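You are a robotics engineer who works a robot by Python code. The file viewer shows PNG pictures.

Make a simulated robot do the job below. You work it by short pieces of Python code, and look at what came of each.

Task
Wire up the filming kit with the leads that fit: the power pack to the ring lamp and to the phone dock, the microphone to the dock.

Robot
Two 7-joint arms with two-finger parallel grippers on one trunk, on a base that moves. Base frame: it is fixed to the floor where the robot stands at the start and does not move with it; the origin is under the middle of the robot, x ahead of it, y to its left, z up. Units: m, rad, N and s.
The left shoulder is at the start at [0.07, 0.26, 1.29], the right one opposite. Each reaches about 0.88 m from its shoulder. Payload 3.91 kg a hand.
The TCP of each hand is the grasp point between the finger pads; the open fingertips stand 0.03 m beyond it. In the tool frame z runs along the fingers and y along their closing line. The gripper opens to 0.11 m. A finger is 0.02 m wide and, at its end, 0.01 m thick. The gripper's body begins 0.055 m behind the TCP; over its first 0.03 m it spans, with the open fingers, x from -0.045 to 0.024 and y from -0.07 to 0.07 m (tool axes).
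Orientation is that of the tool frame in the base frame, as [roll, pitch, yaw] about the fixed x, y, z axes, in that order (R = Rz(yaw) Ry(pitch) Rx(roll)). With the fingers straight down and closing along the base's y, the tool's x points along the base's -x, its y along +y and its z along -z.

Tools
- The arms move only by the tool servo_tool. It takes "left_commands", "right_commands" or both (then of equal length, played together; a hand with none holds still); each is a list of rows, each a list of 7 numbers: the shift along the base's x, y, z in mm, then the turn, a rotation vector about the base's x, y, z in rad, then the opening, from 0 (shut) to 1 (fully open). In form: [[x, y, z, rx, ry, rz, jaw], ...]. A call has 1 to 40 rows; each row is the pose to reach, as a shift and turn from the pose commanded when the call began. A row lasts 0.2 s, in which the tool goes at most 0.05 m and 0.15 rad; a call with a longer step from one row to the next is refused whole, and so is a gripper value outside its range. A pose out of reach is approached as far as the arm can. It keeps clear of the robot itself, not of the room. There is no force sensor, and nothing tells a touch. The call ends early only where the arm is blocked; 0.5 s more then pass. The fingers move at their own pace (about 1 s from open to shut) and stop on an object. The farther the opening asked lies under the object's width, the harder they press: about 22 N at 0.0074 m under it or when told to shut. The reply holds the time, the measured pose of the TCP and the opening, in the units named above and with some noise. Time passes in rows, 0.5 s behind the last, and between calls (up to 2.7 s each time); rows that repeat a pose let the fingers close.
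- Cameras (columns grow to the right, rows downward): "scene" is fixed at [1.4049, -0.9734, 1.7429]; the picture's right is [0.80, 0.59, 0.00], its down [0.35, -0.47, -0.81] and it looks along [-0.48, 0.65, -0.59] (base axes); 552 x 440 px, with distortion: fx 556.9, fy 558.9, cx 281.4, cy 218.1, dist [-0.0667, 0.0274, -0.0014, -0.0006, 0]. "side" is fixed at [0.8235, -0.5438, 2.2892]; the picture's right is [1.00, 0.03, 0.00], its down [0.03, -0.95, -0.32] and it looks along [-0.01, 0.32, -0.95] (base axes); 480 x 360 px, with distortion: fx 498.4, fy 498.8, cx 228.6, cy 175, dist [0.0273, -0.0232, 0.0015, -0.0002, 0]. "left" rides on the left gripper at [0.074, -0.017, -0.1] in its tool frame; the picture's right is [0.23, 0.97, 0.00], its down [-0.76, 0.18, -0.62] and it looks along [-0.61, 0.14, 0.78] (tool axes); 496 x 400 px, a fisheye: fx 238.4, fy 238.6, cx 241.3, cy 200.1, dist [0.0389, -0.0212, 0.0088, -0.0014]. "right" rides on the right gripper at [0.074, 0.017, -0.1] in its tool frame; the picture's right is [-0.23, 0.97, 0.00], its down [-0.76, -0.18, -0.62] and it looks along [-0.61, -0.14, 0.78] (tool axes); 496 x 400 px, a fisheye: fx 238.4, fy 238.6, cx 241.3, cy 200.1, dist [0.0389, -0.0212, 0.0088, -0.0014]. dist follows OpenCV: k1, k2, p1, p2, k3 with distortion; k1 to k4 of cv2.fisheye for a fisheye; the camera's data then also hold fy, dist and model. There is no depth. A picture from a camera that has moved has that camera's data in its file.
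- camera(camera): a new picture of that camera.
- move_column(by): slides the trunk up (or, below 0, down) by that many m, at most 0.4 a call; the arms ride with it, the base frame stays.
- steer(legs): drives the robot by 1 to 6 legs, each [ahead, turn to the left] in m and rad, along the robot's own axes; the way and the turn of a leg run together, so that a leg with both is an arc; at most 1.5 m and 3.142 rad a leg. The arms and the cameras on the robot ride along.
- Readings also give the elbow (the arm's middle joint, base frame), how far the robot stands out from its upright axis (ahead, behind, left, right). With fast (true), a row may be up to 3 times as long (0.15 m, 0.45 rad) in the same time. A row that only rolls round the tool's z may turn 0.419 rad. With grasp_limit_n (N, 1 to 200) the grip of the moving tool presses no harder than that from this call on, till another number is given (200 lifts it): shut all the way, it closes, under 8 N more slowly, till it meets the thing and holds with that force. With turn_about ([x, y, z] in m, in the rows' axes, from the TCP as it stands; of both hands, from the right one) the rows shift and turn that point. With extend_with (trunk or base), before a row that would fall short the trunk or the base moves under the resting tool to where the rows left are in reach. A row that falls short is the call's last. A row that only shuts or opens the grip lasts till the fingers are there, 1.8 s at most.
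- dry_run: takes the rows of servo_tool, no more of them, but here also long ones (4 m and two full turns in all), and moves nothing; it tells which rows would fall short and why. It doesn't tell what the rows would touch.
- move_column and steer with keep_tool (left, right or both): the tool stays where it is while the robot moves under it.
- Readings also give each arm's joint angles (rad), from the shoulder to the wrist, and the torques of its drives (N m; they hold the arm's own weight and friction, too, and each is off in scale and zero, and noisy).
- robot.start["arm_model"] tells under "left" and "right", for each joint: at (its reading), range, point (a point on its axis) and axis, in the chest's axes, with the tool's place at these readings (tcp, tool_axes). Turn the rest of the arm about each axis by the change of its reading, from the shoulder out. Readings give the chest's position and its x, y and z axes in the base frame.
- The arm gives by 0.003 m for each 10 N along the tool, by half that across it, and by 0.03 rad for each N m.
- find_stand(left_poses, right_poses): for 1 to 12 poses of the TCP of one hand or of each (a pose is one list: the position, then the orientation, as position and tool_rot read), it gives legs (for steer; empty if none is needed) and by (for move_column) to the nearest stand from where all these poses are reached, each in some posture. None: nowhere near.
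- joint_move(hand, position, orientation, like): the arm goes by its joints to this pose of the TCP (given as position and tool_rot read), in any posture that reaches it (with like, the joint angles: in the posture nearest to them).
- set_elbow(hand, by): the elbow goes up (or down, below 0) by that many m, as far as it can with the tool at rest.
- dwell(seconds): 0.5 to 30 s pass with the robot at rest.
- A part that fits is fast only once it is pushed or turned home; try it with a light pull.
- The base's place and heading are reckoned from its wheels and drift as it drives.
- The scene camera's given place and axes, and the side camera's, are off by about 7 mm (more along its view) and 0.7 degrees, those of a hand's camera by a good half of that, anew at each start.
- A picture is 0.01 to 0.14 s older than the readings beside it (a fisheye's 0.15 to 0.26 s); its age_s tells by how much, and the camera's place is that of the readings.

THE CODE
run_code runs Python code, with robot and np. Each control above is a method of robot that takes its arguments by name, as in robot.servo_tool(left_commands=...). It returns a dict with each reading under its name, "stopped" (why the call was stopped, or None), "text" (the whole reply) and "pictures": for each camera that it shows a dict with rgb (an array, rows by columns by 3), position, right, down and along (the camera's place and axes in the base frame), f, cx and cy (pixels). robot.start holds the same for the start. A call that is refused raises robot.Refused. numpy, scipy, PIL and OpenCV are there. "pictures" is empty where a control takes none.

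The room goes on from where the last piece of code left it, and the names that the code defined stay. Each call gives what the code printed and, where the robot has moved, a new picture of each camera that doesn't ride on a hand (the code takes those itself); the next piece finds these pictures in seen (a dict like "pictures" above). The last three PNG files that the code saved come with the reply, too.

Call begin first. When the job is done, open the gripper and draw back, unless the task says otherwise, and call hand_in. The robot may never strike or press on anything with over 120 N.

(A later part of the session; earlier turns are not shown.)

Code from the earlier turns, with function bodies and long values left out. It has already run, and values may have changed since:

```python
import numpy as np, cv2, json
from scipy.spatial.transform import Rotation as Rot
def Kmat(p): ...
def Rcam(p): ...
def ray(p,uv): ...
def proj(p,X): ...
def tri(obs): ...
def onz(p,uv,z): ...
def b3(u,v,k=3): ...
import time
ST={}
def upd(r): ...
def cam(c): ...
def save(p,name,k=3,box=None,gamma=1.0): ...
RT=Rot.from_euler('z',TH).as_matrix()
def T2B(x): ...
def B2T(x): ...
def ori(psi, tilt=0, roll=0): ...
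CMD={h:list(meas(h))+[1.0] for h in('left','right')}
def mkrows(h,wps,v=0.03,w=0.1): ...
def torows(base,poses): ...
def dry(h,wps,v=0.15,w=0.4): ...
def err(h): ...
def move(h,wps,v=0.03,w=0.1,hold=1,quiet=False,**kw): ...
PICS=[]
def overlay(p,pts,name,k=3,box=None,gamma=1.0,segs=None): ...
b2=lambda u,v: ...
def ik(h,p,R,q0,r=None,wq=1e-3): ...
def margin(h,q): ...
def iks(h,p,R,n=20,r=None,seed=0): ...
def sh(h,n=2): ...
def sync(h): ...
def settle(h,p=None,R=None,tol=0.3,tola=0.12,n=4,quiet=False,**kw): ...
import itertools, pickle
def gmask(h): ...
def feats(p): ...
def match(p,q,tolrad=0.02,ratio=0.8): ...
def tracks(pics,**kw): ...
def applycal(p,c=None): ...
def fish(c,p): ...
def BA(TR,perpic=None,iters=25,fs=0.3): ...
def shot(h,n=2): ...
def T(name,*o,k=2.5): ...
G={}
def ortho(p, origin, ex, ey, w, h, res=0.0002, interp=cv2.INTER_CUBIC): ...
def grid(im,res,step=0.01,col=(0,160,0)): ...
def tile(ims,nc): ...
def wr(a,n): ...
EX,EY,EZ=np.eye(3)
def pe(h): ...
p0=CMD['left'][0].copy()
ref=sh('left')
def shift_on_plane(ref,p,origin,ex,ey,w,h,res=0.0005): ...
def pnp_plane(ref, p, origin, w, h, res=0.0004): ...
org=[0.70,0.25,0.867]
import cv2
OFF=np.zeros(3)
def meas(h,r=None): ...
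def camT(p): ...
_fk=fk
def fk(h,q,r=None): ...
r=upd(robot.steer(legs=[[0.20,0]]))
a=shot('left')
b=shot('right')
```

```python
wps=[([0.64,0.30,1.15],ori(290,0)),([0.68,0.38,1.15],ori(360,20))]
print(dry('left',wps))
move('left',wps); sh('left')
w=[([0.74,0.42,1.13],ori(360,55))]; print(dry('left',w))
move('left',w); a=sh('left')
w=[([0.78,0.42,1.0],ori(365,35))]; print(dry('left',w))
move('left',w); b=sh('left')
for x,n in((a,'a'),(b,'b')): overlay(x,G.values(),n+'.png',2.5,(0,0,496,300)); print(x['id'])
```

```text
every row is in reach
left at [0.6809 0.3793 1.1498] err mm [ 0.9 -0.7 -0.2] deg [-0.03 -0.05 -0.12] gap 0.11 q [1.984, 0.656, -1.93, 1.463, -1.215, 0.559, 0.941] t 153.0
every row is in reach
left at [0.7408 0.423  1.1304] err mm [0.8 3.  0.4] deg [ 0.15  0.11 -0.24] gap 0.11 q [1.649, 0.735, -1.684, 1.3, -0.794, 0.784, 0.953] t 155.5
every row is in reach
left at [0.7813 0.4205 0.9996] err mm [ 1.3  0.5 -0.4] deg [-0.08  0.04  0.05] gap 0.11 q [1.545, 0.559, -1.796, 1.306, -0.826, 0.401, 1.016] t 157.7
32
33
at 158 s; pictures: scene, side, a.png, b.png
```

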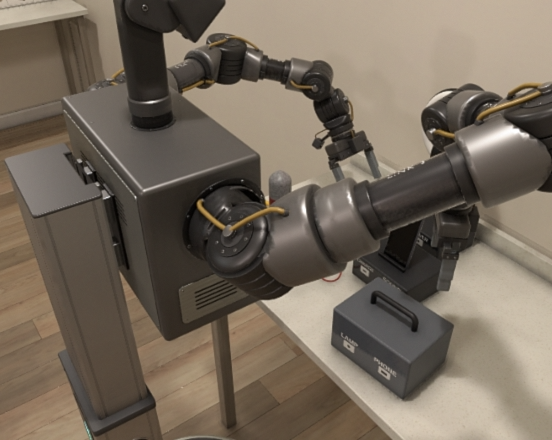

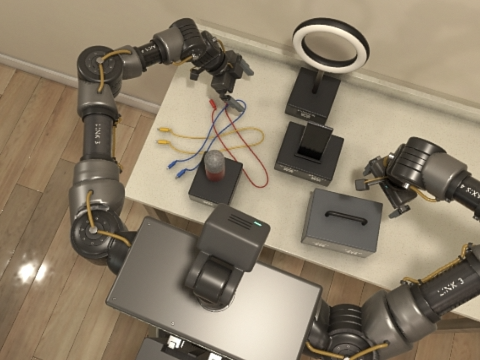

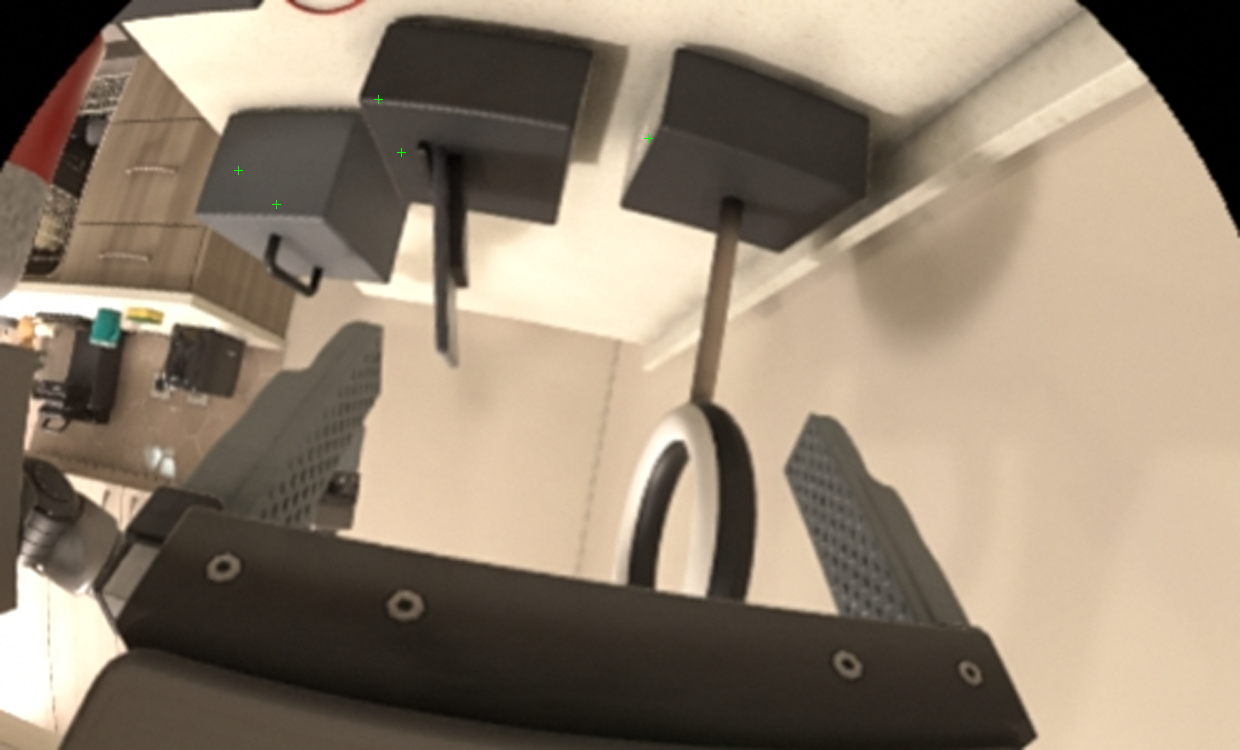

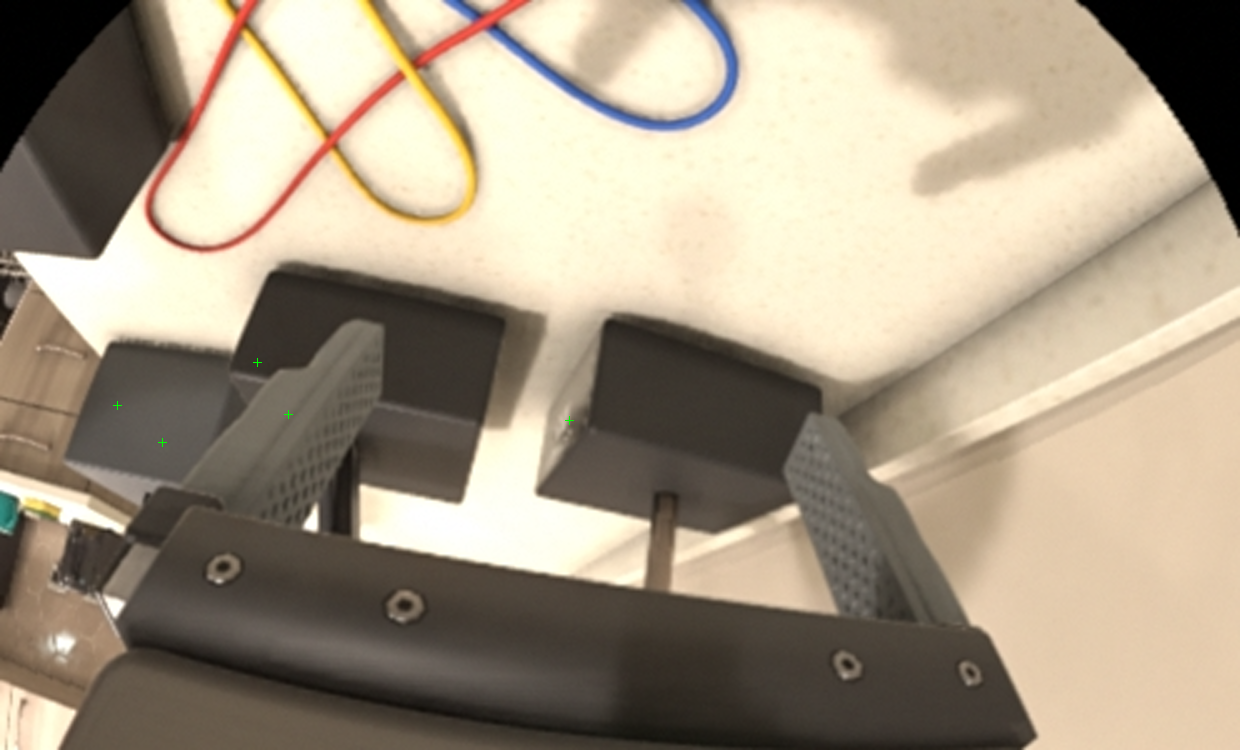

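```python
T('phone TL',32,444,352,14,633,568)
T('dock BL top',32,572,126,33,478,424,13,799,473); T('dock BR top',32,554,224,33,461,501,30,779*1.25,239*1.25)
T('lamp FL top',32,666,128,33,593,428,14,794,408); T('lamp FR top',32,622,206,33,538,493,14,637,484)
T('dock BL bot',32,593,49,33,505,318);T('lamp FL bot',32,678,48,33,605,320,14,773,353)
T('pole',32,731,203,33,666,497,14,757,505)
ZT=0.863
def obox(c,half,yaw=0,pitchx=0): return (np.array(c,float),Rot.from_euler('xz',[pitchx,yaw],degrees=True).as_matrix(),np.array(half,float))
W={'table':obox([1.15,0.335,ZT-0.015],[0.612,0.298,0.015]),
'mic':obox([0.792,0.153,0.897],[0.057,0.069,0.034]),'micbody':obox([0.792,0.153,1.02],[0.027,0.027,0.095]),
'pack':obox([1.1685,0.147,0.916],[0.094,0.068,0.053],5),'handle':obox([1.1685,0.147,0.985],[0.055,0.008,0.02],5),
'dock':obox([1.026,0.324,0.897],[0.084,0.067,0.034]),'phone':obox([1.026,0.322,1.0],[0.036,0.012,0.075],0,-18),
'lamp':obox([0.983,0.516,0.897],[0.062,0.069,0.034]),'pole':obox([0.983,0.516,1.02],[0.008,0.008,0.09]),
'ring':obox([0.983,0.516,1.185],[0.095,0.016,0.095]),'wall':obox([1,0.70,1.2],[1.5,0.06,1.2])}
def edges(b):
    c,R,h=b; V=[c+R@(h*np.array(s_)) for s_ in itertools.product((-1,1),repeat=3)]
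    return [(V[i],V[j]) for i in range(8) for j in range(i+1,8) if bin(i^j).count('1')==1]
SEG=lambda:[e for k,b in W.items() if k!='wall' for e in edges(b)]
wr(tile([overlay(PICS[i],[],None,1.6,(0,0,496,300),segs=SEG()) for i in (32,14,10,30)],2),'a.png')
```

```text
phone TL [0.9919 0.3442 1.0751] [0.56, 0.9]
dock BL top [0.9436 0.3941 0.9297] [1.21, 0.81, 0.98]
dock BR top [1.1093 0.3932 0.9281] [0.51, 0.59, 1.57]
lamp FL top [0.9214 0.4477 0.9281] [0.32, 0.33, 0.18]
lamp FR top [1.0439 0.4418 0.9279] [0.25, 0.41, 0.16]
dock BL bot [0.9319 0.3948 0.8729] [0.35, 0.37]
lamp FL bot [0.9192 0.4457 0.8672] [0.74, 0.73, 0.84]
pole [0.9831 0.5107 0.9337] [0.75, 0.27, 0.94]
at 158 s; pictures: a.png
```

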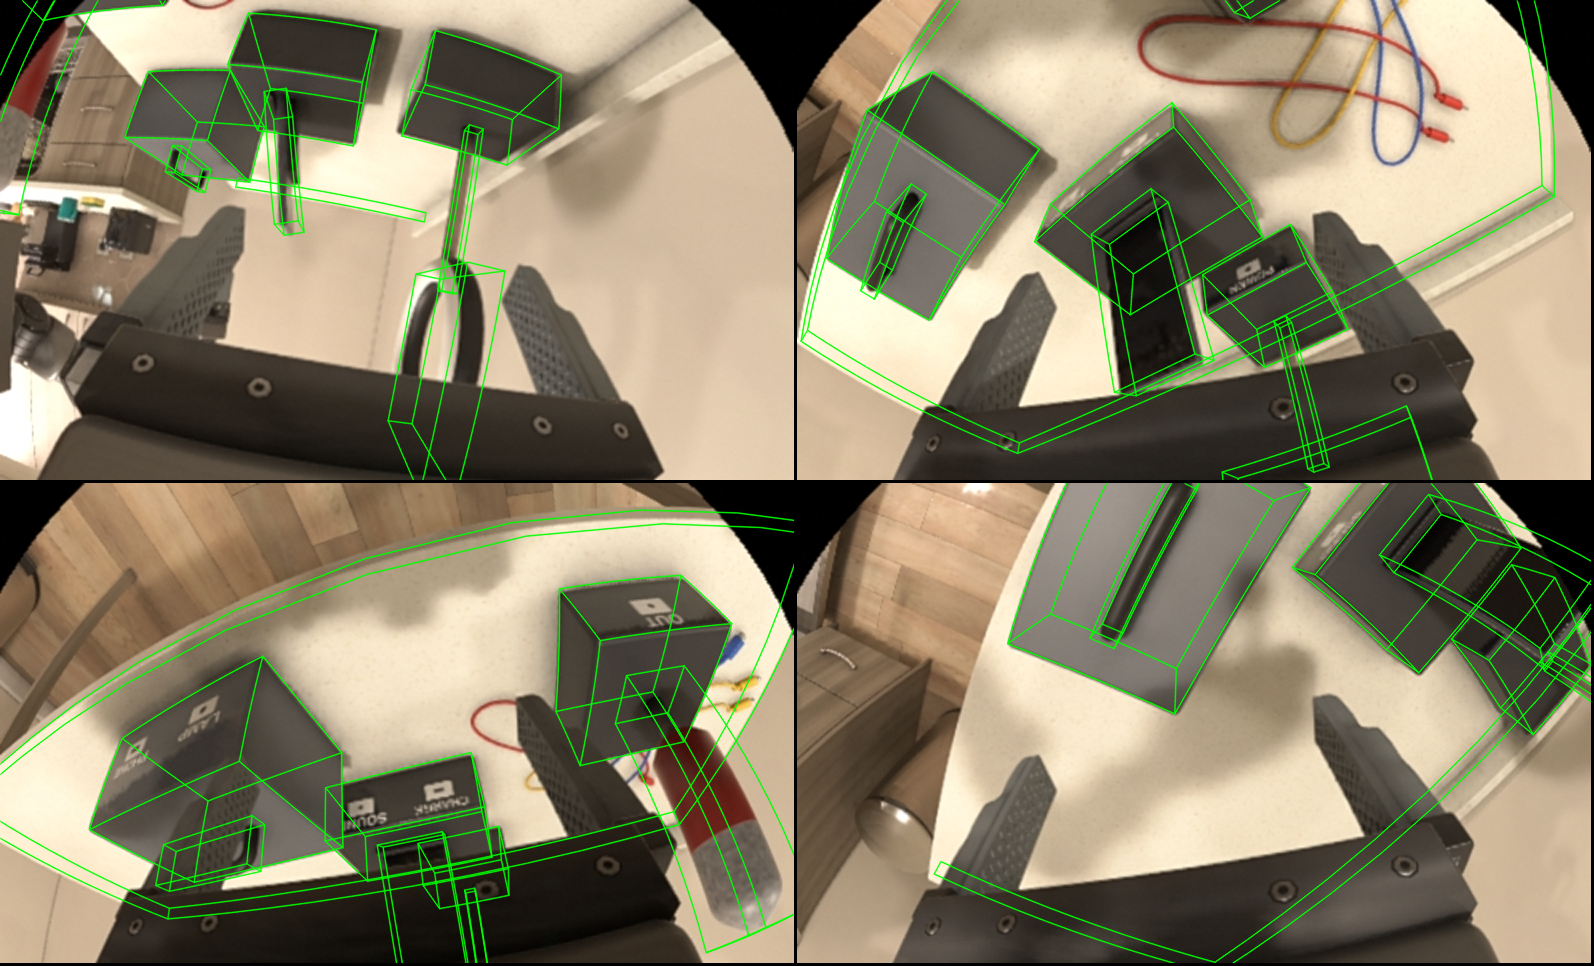

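```python
W['lamp']=obox([0.9855,0.512,0.896],[0.062,0.067,0.033],-2.7); W['dock']=obox([1.026,0.3255,0.896],[0.084,0.0685,0.034]); W['pole']=obox([0.985,0.512,1.02],[0.008,0.008,0.09]); W['ring']=obox([0.985,0.512,1.18],[0.095,0.016,0.095],-2.7)
W['table']=obox([1.16,0.335,ZT-0.015],[0.622,0.298,0.015]); W['upstand']=obox([1.16,0.625,ZT+0.02],[0.622,0.015,0.022])
def sdf(b,X):
    c,R,h=b; d=np.abs((X-c)@R)-h
    return np.linalg.norm(np.maximum(d,0),axis=1)+np.minimum(d.max(1),0)
def boxpts(x,y,z,n=(3,3,3)): return np.array(list(itertools.product(np.linspace(*x,n[0]),np.linspace(*y,n[1]),np.linspace(*z,n[2]))))
def handparts(h,gap):
    g=gap/2; f=np.vstack([boxpts((-.01,.01),(g,g+.01),(0.005,.03),(3,2,3)),boxpts((-.011,.011),(g,g+.018),(-.055,0.003),(3,2,6))]); f=np.vstack([f,f*[1,-1,1]])
    sy=0.017 if h=='right' else -0.017
    return {'finger':(f,0),'body':(boxpts((-.045,.024),(-.07,.07),(-.11,-.055),(5,9,3)),0),'cam':(np.array([[0.082,sy*1.1,-0.11],[0.06,sy,-0.135]]),0.025),'flange':(np.array([[0,0,-.13],[0,0,-.15]]),0.045),'j6':(np.array([[0,0,-.19]]),0.068)}
def parts(h,p,R,gap,q=None):
    out={k:(X@R.T+p,r) for k,(X,r) in handparts(h,gap).items()}
    if q is not None:
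        P=fk(h,q)[0]; out['j5']=(P[4:5],0.068); out['fore']=(np.linspace(P[3],P[4],6),0.055); out['elbow']=(P[3:4],0.085); out['upper']=(np.linspace(P[1],P[3],7),0.062)
    return out
def clear(h,p,R,gap,q=None,n=3,skip=()):
    L=[]
    for k,(X,r) in parts(h,np.array(p),R,gap,q).items():
        for w,b in W.items():
            if (k,w) not in skip: L.append((round(float(sdf(b,X).min()-r)*1000),k,w))
    return sorted(L)[:n]
def check(h,wps,skip=(),dryrun=True):
    q=np.array(ST[h+'_joint angles']); best={}; mm=9; emax=0
    for p,R,j in mkrows(h,wps,0.025,0.15):
        q,e=ik(h,p,R,q); emax=max(emax,e); mm=min(mm,margin(h,q).min())
        for d,k,w in clear(h,p,R,j*0.11,q,6,skip): best[(k,w)]=min(d,best.get((k,w),999))
    print('check',sorted([(d,)+k for k,d in best.items()])[:4],'ikerr %.4f'%emax,'q_end',q.round(2))
    if dryrun: print('   dry:',dry(h,wps))
def topmap(ids,c=(0.88,0.30),w=0.8,h=0.6,res=0.0007,z=0.866):
    ims=[]
    for i in ids:
        p=PICS[i] if isinstance(i,int) else i
        im=grid(ortho(p,[c[0],c[1],z],EX,EY,w,h,res),res,0.05); ny,nx=im.shape[:2]
        for u in np.arange(0.4,1.5,0.1):
            x=int((u-c[0])/res+nx/2)
            if 0<x<nx-30: cv2.putText(im,'%.1f'%u,(x-12,14),0,0.45,(0,0,200),1,cv2.LINE_AA)
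        for v in np.arange(-.1,.7,0.1):
            y=int(-(v-c[1])/res+ny/2)
            if 20<y<ny: cv2.putText(im,'%.1f'%v,(2,y+5),0,0.45,(0,0,200),1,cv2.LINE_AA)
        ims.append(im)
    return ims
w=[([0.78,0.36,1.20],ori(360,0))]; check('left',w)
move('left',w); a=sh('left')
wr(tile(topmap([a],(0.8,0.3),0.6,0.6,0.0006),1),'a.png')
```

```text
check [(93, 'body', 'ring'), (104, 'finger', 'ring'), (125, 'finger', 'micbody'), (128, 'finger', 'table')] ikerr 0.0000 q_end [ 2.08  0.28 -1.92  1.41 -1.46  0.52  1.13]
   dry: every row is in reach
left at [0.7794 0.3616 1.2016] err mm [-0.6  1.6  1.6] deg [-0.09 -0.17  0.  ] gap 0.11 q [2.178, 0.246, -2.114, 1.45, -1.272, 0.628, 1.197] t 160.4
at 161 s; pictures: scene, side, a.png
```

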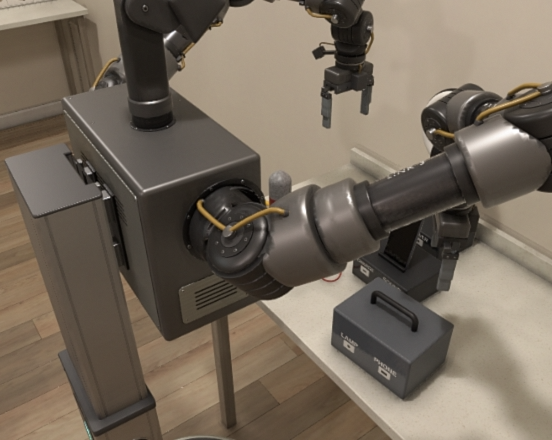

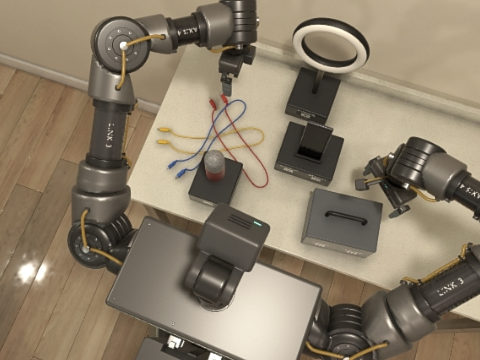

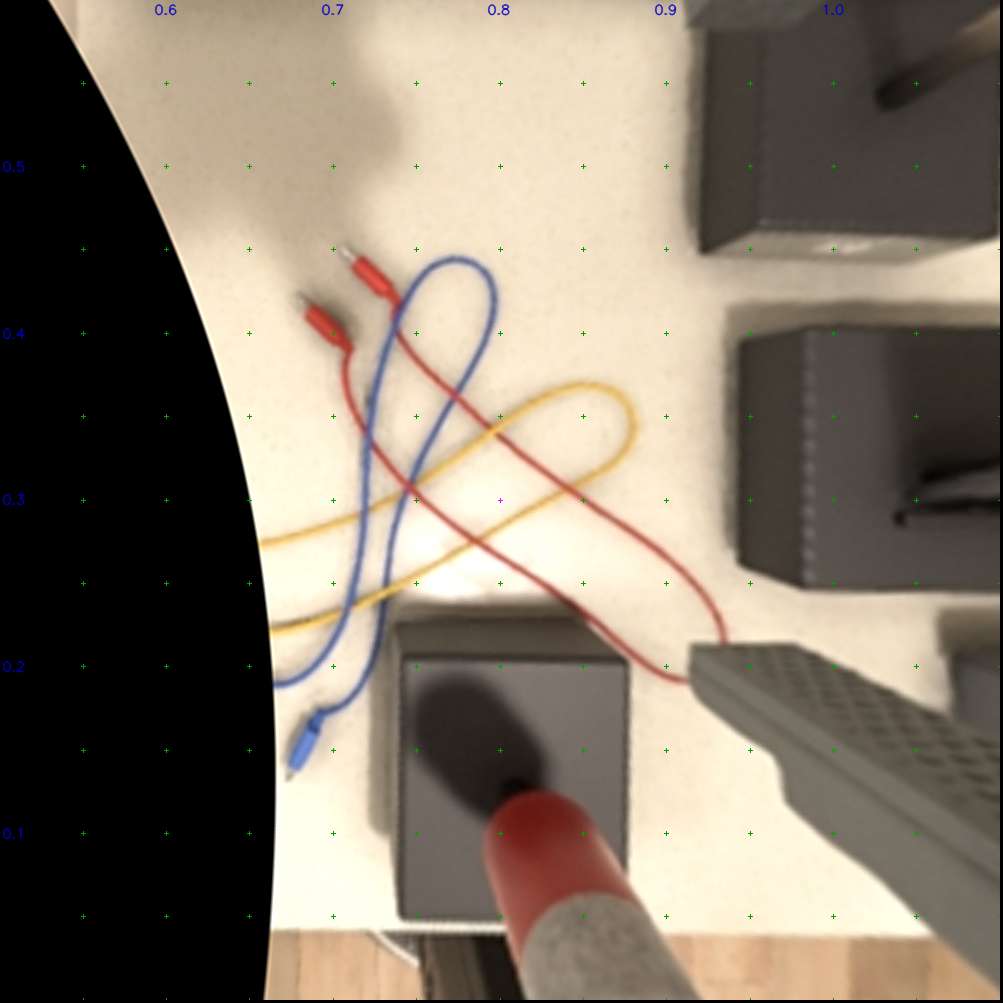

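```python
w=[([0.64,0.25,1.15],ori(300,0)),([0.61,0.13,1.0],ori(242,0),0.35),([0.61,0.12,0.905],ori(242,0))]
check('left',w); move('left',w); 
def fkp(h): return fk(h,ST[h+'_joint angles'])[0][-1]
def campos2tcp(p):
    # tool place as given by the camera's own reading
    sy=0.017 if p['hand']=='right' else -0.017
    return p['raw'][0]-p['tool'][1]@np.array([0.074,sy,-0.1])
ref=sh('left'); p0=CMD['left'][0].copy(); prev=ref
for z in (0.902,0.899,0.897,0.895,0.8935,0.892,0.8905):
    move('left',[([p0[0],p0[1],z],)],v=0.002,hold=1,quiet=True); p=sh('left')
    print(z,'read %.4f cam %.4f fk %.4f'%(meas('left')[0][2],campos2tcp(p)[2],fkp('left')[2]),ST['left_joint torques'],'shift',shift_on_plane(ref,p,[0.648,0.171,0.87],EX,EY,0.04,0.04,0.0004).round(2))
save(p,'a.png',2.5,(0,0,496,300))
move('left',[([p0[0],p0[1],0.93],)])
```

```text
check [(12, 'finger', 'table'), (59, 'body', 'mic'), (69, 'body', 'micbody'), (87, 'finger', 'mic')] ikerr 0.0000 q_end [ 1.7   0.82 -2.39  2.34 -0.95 -0.42 -0.65]
   dry: every row is in reach
left at [0.6108 0.1199 0.9051] err mm [ 0.8 -0.1  0.1] deg [0.25 0.23 0.03] gap 0.038 q [1.545, 0.895, -2.154, 2.337, -1.124, -0.421, -0.649] t 166.7
0.902 read 0.9006 cam 0.9011 fk 0.9016 [12.41, 0.98, 4.64, -0.08, -0.12, -0.21, -0.13] shift [-0.09  0.65]
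0.899 read 0.8983 cam 0.8977 fk 0.8979 [12.64, 1.73, 4.89, 0.25, -0.15, -0.16, -0.18] shift [-0.53  1.31]
0.897 read 0.8954 cam 0.8966 fk 0.8957 [12.16, 1.17, 4.68, 0.64, -0.11, -0.16, -0.14] shift [-0.88  0.71]
0.895 read 0.8938 cam 0.8929 fk 0.8940 [12.78, 1.48, 4.58, 0.56, -0.13, -0.14, -0.17] shift [-1.18  0.97]
0.8935 read 0.8924 cam 0.8940 fk 0.8928 [12.26, 1.47, 4.49, 0.24, -0.19, -0.15, -0.13] shift [-1.27  1.4 ]
0.892 read 0.8899 cam 0.8915 fk 0.8905 [12.93, 1.72, 4.7, 0.39, -0.07, -0.18, -0.19] shift [-1.93  1.36]
0.8905 read 0.8909 cam 0.8891 fk 0.8899 [12.23, 2.28, 4.42, -0.42, 0.07, -0.22, -0.18] shift [-1.87  1.7 ]
left at [0.6084 0.1199 0.9273] err mm [-1.6 -0.1 -2.7] deg [0.22 0.05 0.09] gap 0.0383 q [1.602, 0.908, -2.129, 2.391, -1.176, -0.372, -0.597] t 176.2
at 176 s; pictures: scene, side, a.png
```

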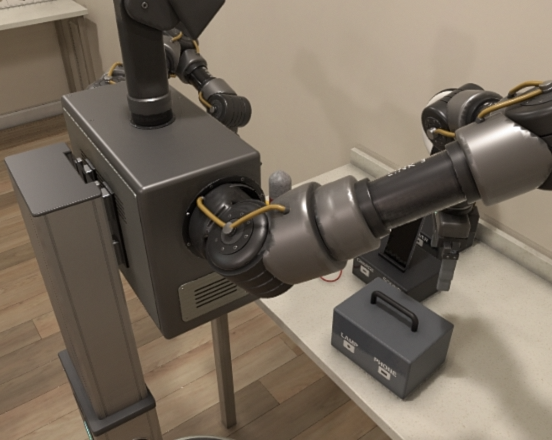

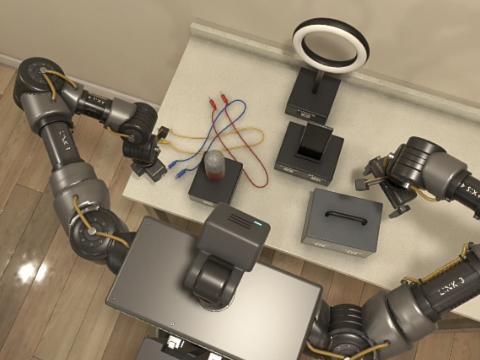

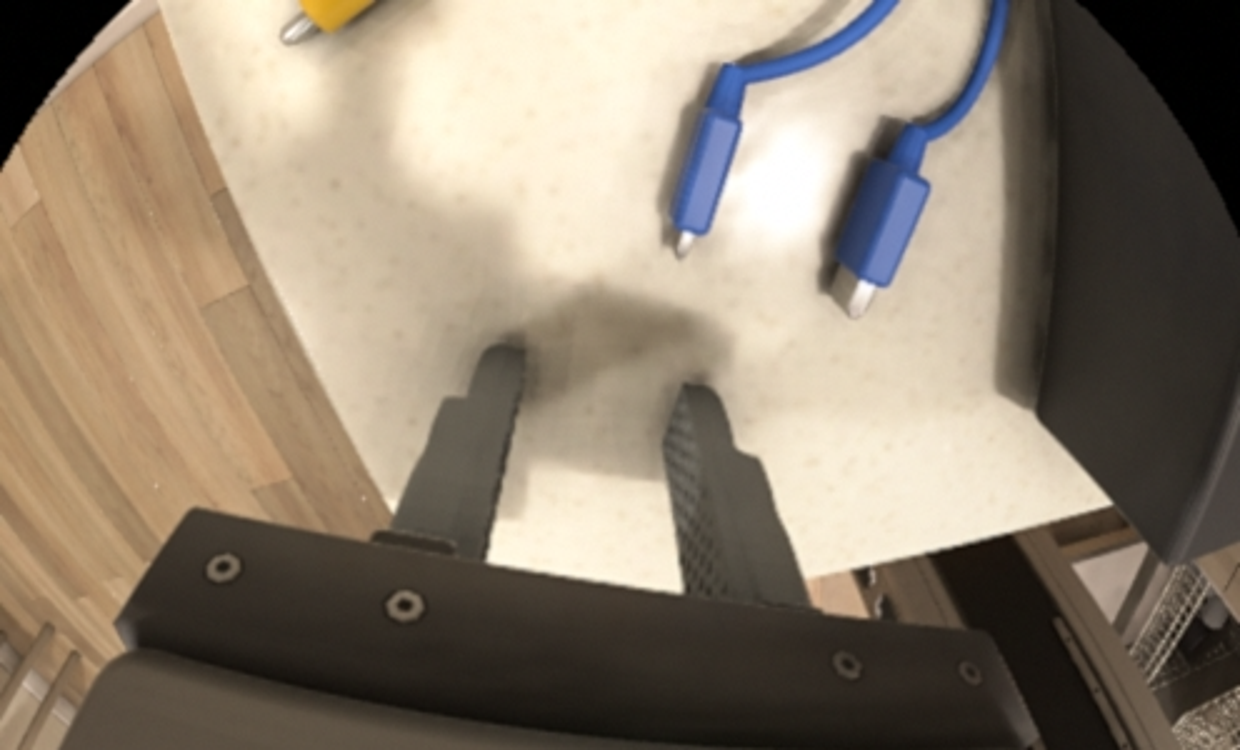

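```python
def torq(h,n=3):
    L=[]
    for i in range(n): upd(robot.dwell(seconds=0.5)); L.append(ST[h+'_joint torques'])
    return np.mean(L,0)
move('left',[([p0[0],p0[1],0.897],)],v=0.01)
for z in (0.894,0.892,0.8905,0.889,0.8875):
    move('left',[([p0[0],p0[1],z],)],v=0.002,hold=1,quiet=True); tq=torq('left'); p=shot('left')
    print(z,'read %.4f cam %.4f fk %.4f'%(meas('left')[0][2],campos2tcp(p)[2],fkp('left')[2]),tq.round(2),ST['chest position'][2])
move('left',[([p0[0],p0[1],0.93],)])
```

```text
left at [0.6122 0.12   0.8948] err mm [ 2.2 -0.  -2.2] deg [0.22 0.18 0.03] gap 0.0383 q [1.501, 0.895, -2.131, 2.316, -1.124, -0.44, -0.668] t 177.7
0.894 read 0.8926 cam 0.8936 fk 0.8935 [12.39  2.03  4.4   0.14 -0.17 -0.22 -0.13] 1.295
0.892 read 0.8922 cam 0.8911 fk 0.8914 [12.27  1.67  4.95  0.19 -0.13 -0.18 -0.16] 1.295
0.8905 read 0.8901 cam 0.8912 fk 0.8912 [11.91  1.76  4.5  -0.22 -0.01 -0.16 -0.14] 1.295
0.889 read 0.8900 cam 0.8901 fk 0.8905 [10.51  1.58  4.03 -0.07  0.21 -0.21 -0.14] 1.2948
0.8875 read 0.8900 cam 0.8900 fk 0.8904 [11.06  1.32  4.37 -1.29  0.22 -0.7  -0.13] 1.2947
left at [0.6103 0.1219 0.9297] err mm [ 0.3  1.9 -0.3] deg [ 0.04  0.08 -0.08] gap 0.038 q [1.595, 0.906, -2.124, 2.384, -1.176, -0.368, -0.604] t 189.0
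at 189 s; pictures: scene, side
```

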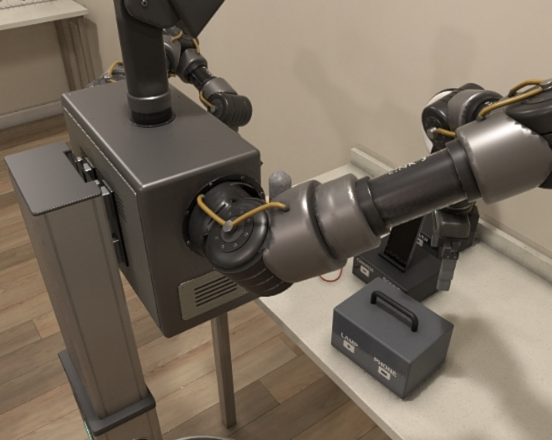

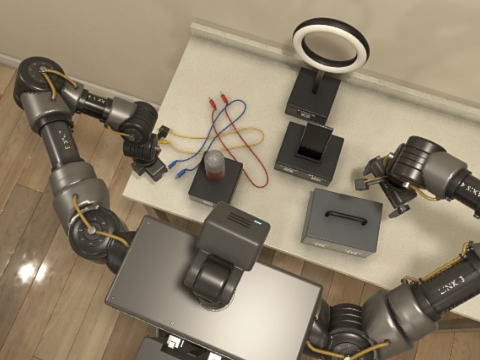

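```python
ZC=0.8905; ZT=0.861
W['table']=obox([1.16,0.335,ZT-0.015],[0.622,0.298,0.015])
def est(h): return (meas(h)[0]+fkp(h))/2
def resync(h,g=0.5):
    CMD[h][0]=CMD[h][0]+g*(est(h)-CMD[h][0])
def az(a): return np.array([np.cos(np.radians(a)),np.sin(np.radians(a)),0])
CMD['left'][0][2]-=0.0008
w=[([0.646,0.171,0.925],ori(241,0),0.35)]; check('left',w); move('left',w); a=sh('left')
def plugview(p,c,a_,w=0.09,h=0.09,res=0.00015,step=0.005):
    # plug's pointing direction is up in this view
    return grid(ortho(p,c,az(a_-90),az(a_),w,h,res),res,step)
wr(tile([plugview(p,[0.646,0.171,ZT+0.014],241,0.11,0.08) for p in (a,ref)],2),'a.png')
```

```text
check [(34, 'finger', 'table'), (46, 'body', 'micbody'), (51, 'finger', 'mic'), (51, 'j6', 'micbody')] ikerr 0.0000 q_end [ 1.59  0.78 -2.08  2.22 -1.16 -0.28 -0.64]
   dry: every row is in reach
left at [0.6488 0.1727 0.9252] err mm [2.8 1.7 0.2] deg [-0.13  0.11 -0.06] gap 0.038 q [1.585, 0.768, -2.066, 2.215, -1.169, -0.272, -0.632] t 190.1
at 191 s; pictures: scene, side, a.png
```

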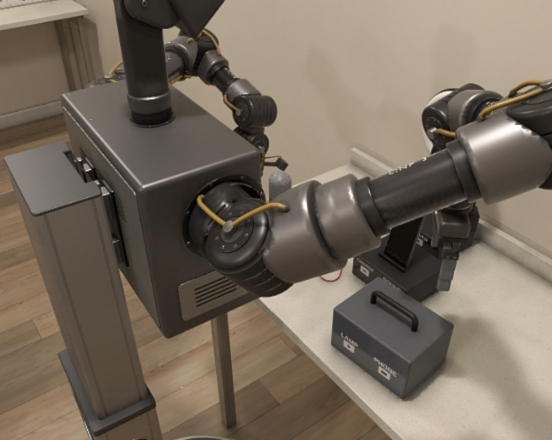

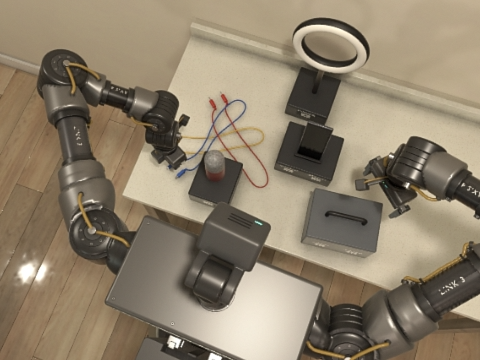

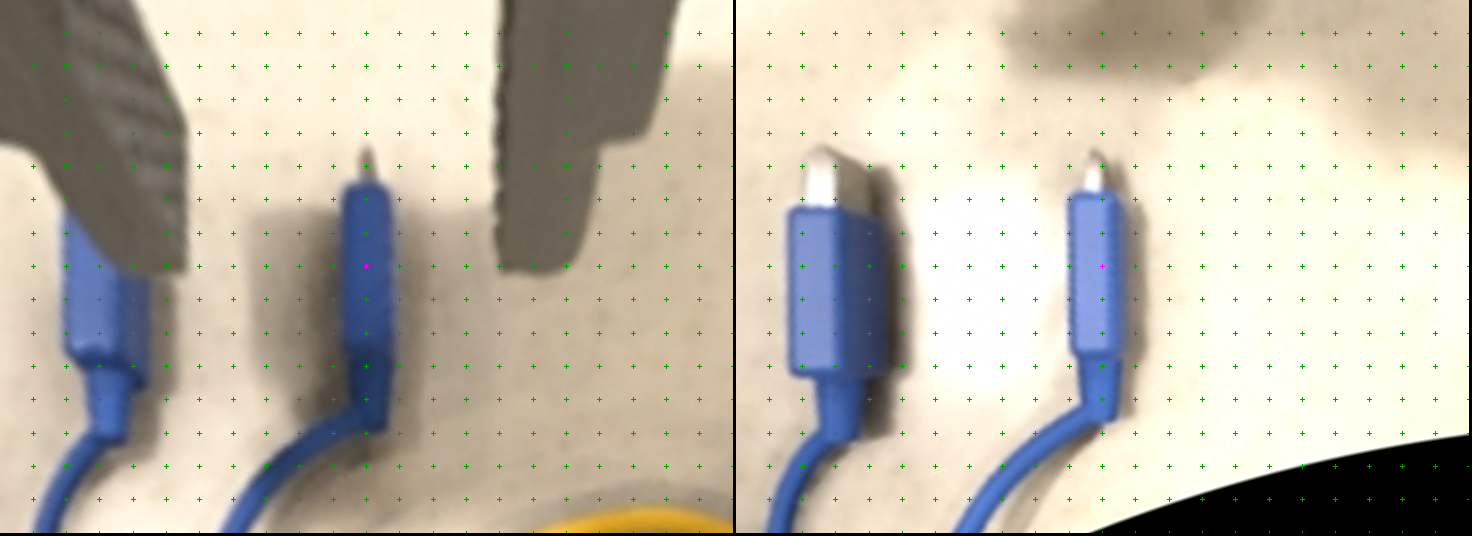

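```python
print(est('left'),CMD['left'][0]); resync('left',0.7)
c0=np.array([0.646,0.1712,0]); rt=az(151)
move('left',[(c0+rt*0.006+[0,0,0.925],),(c0+rt*0.006+[0,0,ZC+0.0095],)],v=0.01); print(est('left'))
move('left',[(c0+rt*0.0245+[0,0,ZC+0.0095],)],v=0.003); b=sh('left'); print(est('left'))
move('left',[(c0+rt*0.012+[0,0,0.925],)],v=0.01); a=sh('left')
wr(tile([plugview(p,[0.646,0.171,ZT+0.007],241,0.11,0.08) for p in (b,a)],2),'a.png')
```

```text
[0.6487 0.1721 0.9251] [0.646 0.171 0.925]
left at [0.6402 0.175  0.8997] err mm [-0.6  0.9 -0.3] deg [-0.03  0.06 -0.06] gap 0.038 q [1.522, 0.785, -2.073, 2.155, -1.131, -0.316, -0.712] t 191.8
[0.6403 0.1747 0.8997]
left at [0.6234 0.1826 0.8996] err mm [-1.2 -0.5 -0.4] deg [-0.03  0.06 -0.06] gap 0.038 q [1.531, 0.831, -2.075, 2.122, -1.119, -0.293, -0.787] t 193.7
[0.6234 0.1828 0.8998]
left at [0.6355 0.176  0.9248] err mm [ 0.  -1.  -0.2] deg [-0.03  0.06 -0.06] gap 0.038 q [1.573, 0.808, -2.07, 2.19, -1.157, -0.279, -0.696] t 195.3
at 196 s; pictures: scene, side, a.png
```

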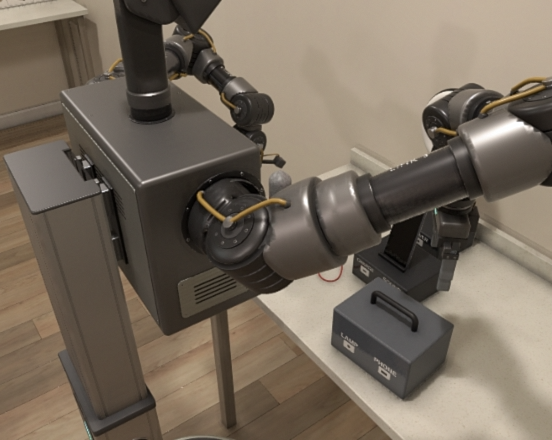

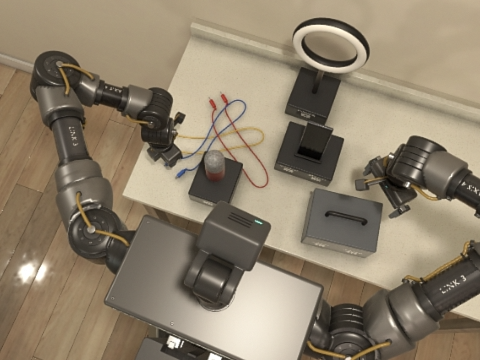

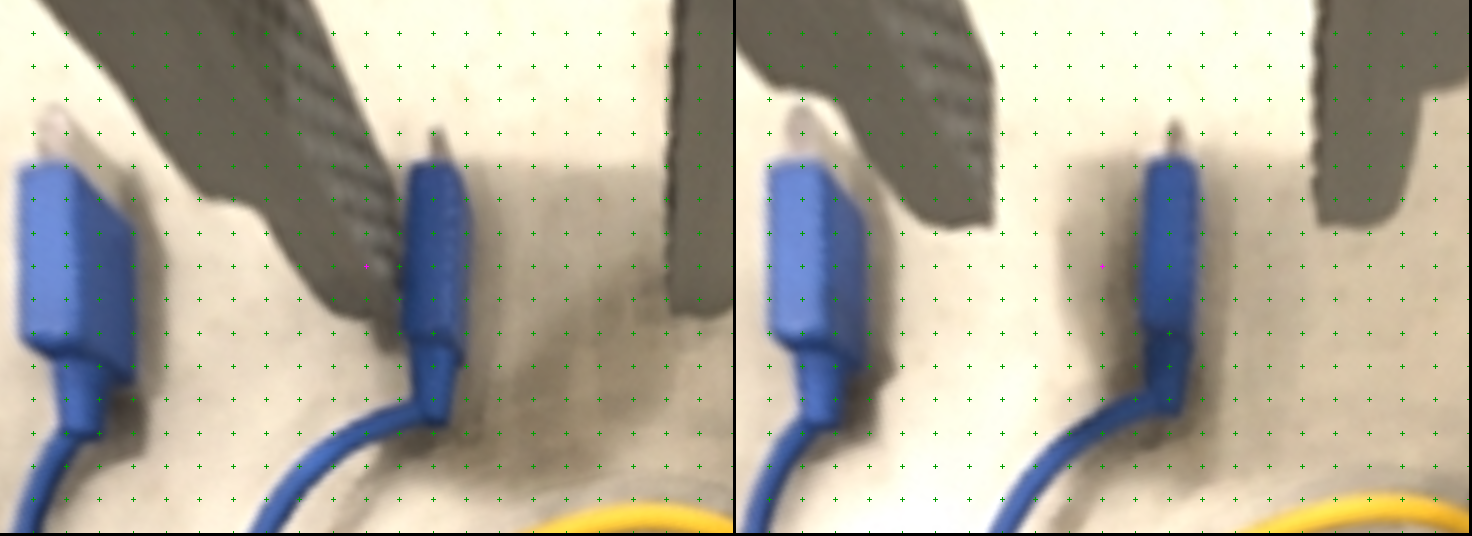

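```python
move('left',[(c0+rt*0.021+[0,0,0.915],),(c0+rt*0.022+[0,0,ZC+0.003],)],v=0.008); print(est('left'))
move('left',[(c0+rt*0.0385+[0,0,ZC+0.016],)],v=0.003); b=sh('left'); print(est('left'))
move('left',[(c0+rt*0.024+[0,0,0.925],)],v=0.01); a=sh('left')
wr(tile([plugview(p,[0.646,0.171,ZT+0.007],241,0.11,0.08) for p in (b,a)],2),'a.png')
```

```text
left at [0.6276 0.1809 0.893 ] err mm [ 0.9 -0.9 -0.5] deg [-0.03  0.06 -0.06] gap 0.038 q [1.496, 0.815, -2.077, 2.1, -1.101, -0.318, -0.798] t 197.2
[0.6268 0.1811 0.8925]
left at [0.6122 0.1898 0.9085] err mm [-0.2 -0.   2. ] deg [-0.03  0.06 -0.06] gap 0.038 q [1.534, 0.859, -2.066, 2.096, -1.121, -0.276, -0.84] t 199.4
[0.6115 0.1898 0.9074]
left at [0.625  0.1843 0.9255] err mm [-0.   1.4  0.5] deg [-0.03  0.06 -0.06] gap 0.038 q [1.569, 0.84, -2.051, 2.162, -1.164, -0.264, -0.75] t 200.9
at 201 s; pictures: scene, side, a.png
```

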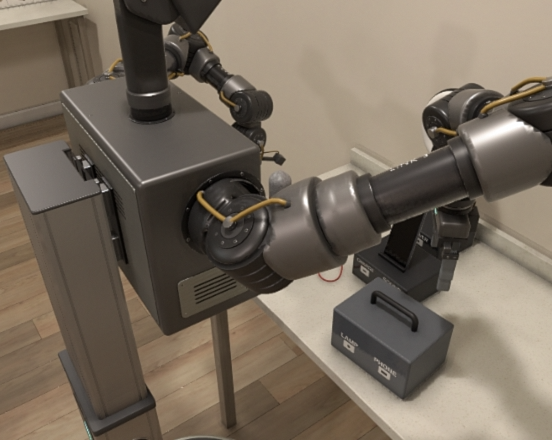

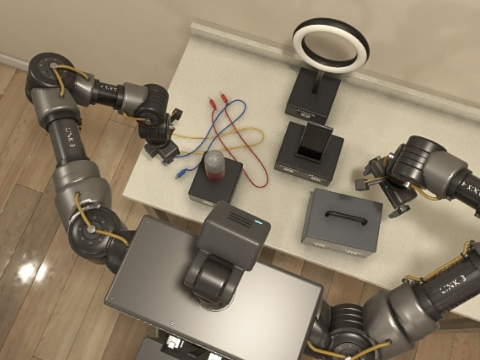

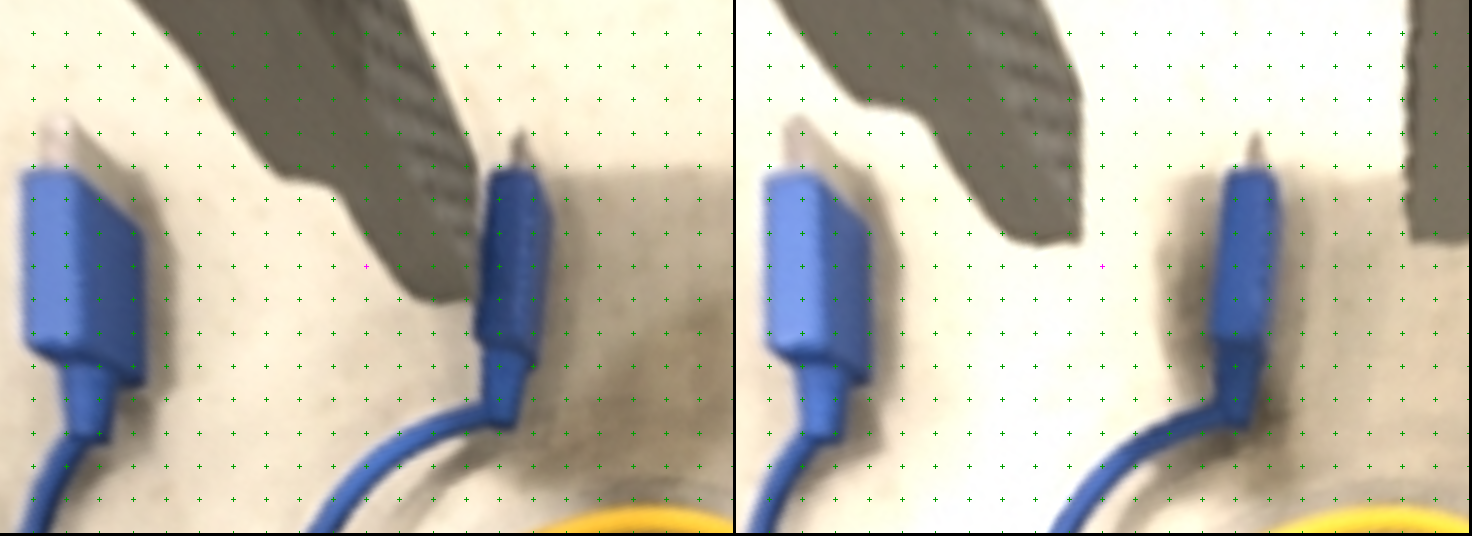

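```python
SOCK={'OUT':(np.array([0.7918,0.0842,0.901]),90),'LAMP':(np.array([1.1282,0.0714,0.902]),95),'PHONE':(np.array([1.217,0.0789,0.902]),95),
'CHARGE':(np.array([0.9827,0.256,0.902]),90),'SOUND':(np.array([1.0675,0.256,0.902]),90),'POWER':(np.array([0.983,0.4448,0.901]),87.3)}
def inspose(k,back=0.02,roll=0,tilt=0):
    c,a_=SOCK[k]; R=ori(a_,tilt,roll); return c-az(a_)*back-R[:,2]*0.025,R
def fkfast(h,q,cz):
    r=dict(ST); r['chest position']=[ST['chest position'][0],ST['chest position'][1],cz]; return r
def manifold(h,p,R,cz,n=14):
    r=fkfast(h,None,cz); out=[]
    for q in iks(h,p,R,n,r):
        P=fk(h,q,r)[0]; X=np.vstack([np.linspace(P[3],P[4],6),P[4:6]]); cl=min((sdf(b,X).min()-0.06,w) for w,b in W.items())
        out.append((q,margin(h,q).min(),P[3],cl))
    return sorted(out,key=lambda o:o[0][2])
t=time.time()
for k,h,roll in (('CHARGE','left',0),('SOUND','left',0),('OUT','left',0),('POWER','left',40)):
    p,R=inspose(k,roll=roll); print(k,h,p,R[:,2],clear(h,p,R,0.014))
    for cz in (1.2,1.42):
        for q,m,e,cl in manifold(h,p,R,cz,10): print('   ',cz,q.round(2),round(m,2),e.round(2),round(cl[0],3),cl[1])
print(time.time()-t)
```

```text
CHARGE left [0.9827 0.236  0.927 ] [ 0.  0. -1.] [(10, 'finger', 'dock'), (21, 'body', 'pack'), (21, 'body', 'phone')]
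    1.2 [ 1.77 -0.12 -1.89  1.58 -1.23  0.19 -2.95] 0.05 [0.76 0.22 1.26] 0.047 phone
    1.2 [ 1.68 -0.1  -1.75  1.55 -1.38  0.11 -3.  ] 0.0 [0.75 0.22 1.23] 0.047 phone
    1.42 [ 1.45 -0.3  -2.41  1.25 -0.77  0.12 -3.  ] 0.0 [0.81 0.2  1.36] 0.047 phone
    1.42 [ 1.45 -0.3  -2.41  1.25 -0.77  0.12 -3.  ] 0.0 [0.81 0.2  1.36] 0.047 phone
    1.42 [ 0.42 -0.26 -0.83  1.24  0.82 -1.77  0.1 ] 0.14 [0.79 0.02 1.1 ] 0.009 micbody
    1.42 [ 0.37 -0.3  -0.39  1.26 -0.67 -1.77  1.19] 0.1 [0.79 0.01 1.1 ] -0.015 micbody
    1.42 [ 0.47 -0.35 -0.23  1.08 -1.29 -1.77  1.71] 0.05 [0.81 0.04 1.12] -0.031 micbody
SOUND left [1.0675 0.236  0.927 ] [ 0.  0. -1.] [(10, 'finger', 'dock'), (13, 'body', 'pack'), (16, 'finger', 'pack')]
    1.2 [ 1.83 -0.38 -2.02  1.29 -1.11  0.38 -2.96] 0.02 [0.85 0.18 1.27] 0.047 phone
    1.2 [ 1.81 -0.37 -1.99  1.28 -1.14  0.36 -2.98] 0.02 [0.84 0.18 1.27] 0.047 phone
    1.2 [ 1.79 -0.37 -1.95  1.26 -1.18  0.33 -3.  ] 0.0 [0.84 0.18 1.26] 0.047 phone
    1.42 [ 0.81 -0.4  -0.77  0.61 -1.2  -1.23  2.04] 0.0 [0.84 0.11 1.2 ] 0.031 micbody
    1.42 [ 0.66 -0.4  -0.58  0.76 -1.   -1.48  1.74] 0.0 [0.84 0.08 1.17] 0.007 micbody
OUT left [0.7918 0.0642 0.926 ] [ 0.  0. -1.] [(-6, 'j6', 'micbody'), (9, 'finger', 'mic'), (17, 'body', 'micbody')]
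    1.42 [ 1.2   0.25 -2.14  2.11 -1.16 -0.64 -2.83] 0.18 [0.61 0.2  1.27] 0.002 micbody
    1.42 [ 1.    0.34 -1.82  2.09 -1.47 -0.69 -2.87] 0.0 [0.58 0.17 1.21] 0.002 micbody
    1.42 [-0.13  0.22 -0.67  2.13  0.27 -1.9   0.5 ] 0.1 [ 0.6  -0.17  1.05] 0.002 micbody
    1.42 [-0.29 -0.22 -0.05  2.13 -0.71 -1.92  0.72] 0.08 [ 0.74 -0.22  1.06] 0.002 micbody
    1.42 [-0.26 -0.4   0.18  2.11 -1.06 -1.95  0.79] 0.0 [ 0.8  -0.21  1.07] 0.002 micbody
POWER left [0.9981 0.4241 0.9202] [-0.6421  0.0303 -0.766 ] [(-7, 'cam', 'phone'), (2, 'body', 'dock'), (9, 'finger', 'lamp')]
11.53268027305603
at 201 s; pictures: none, as the robot has not moved
```

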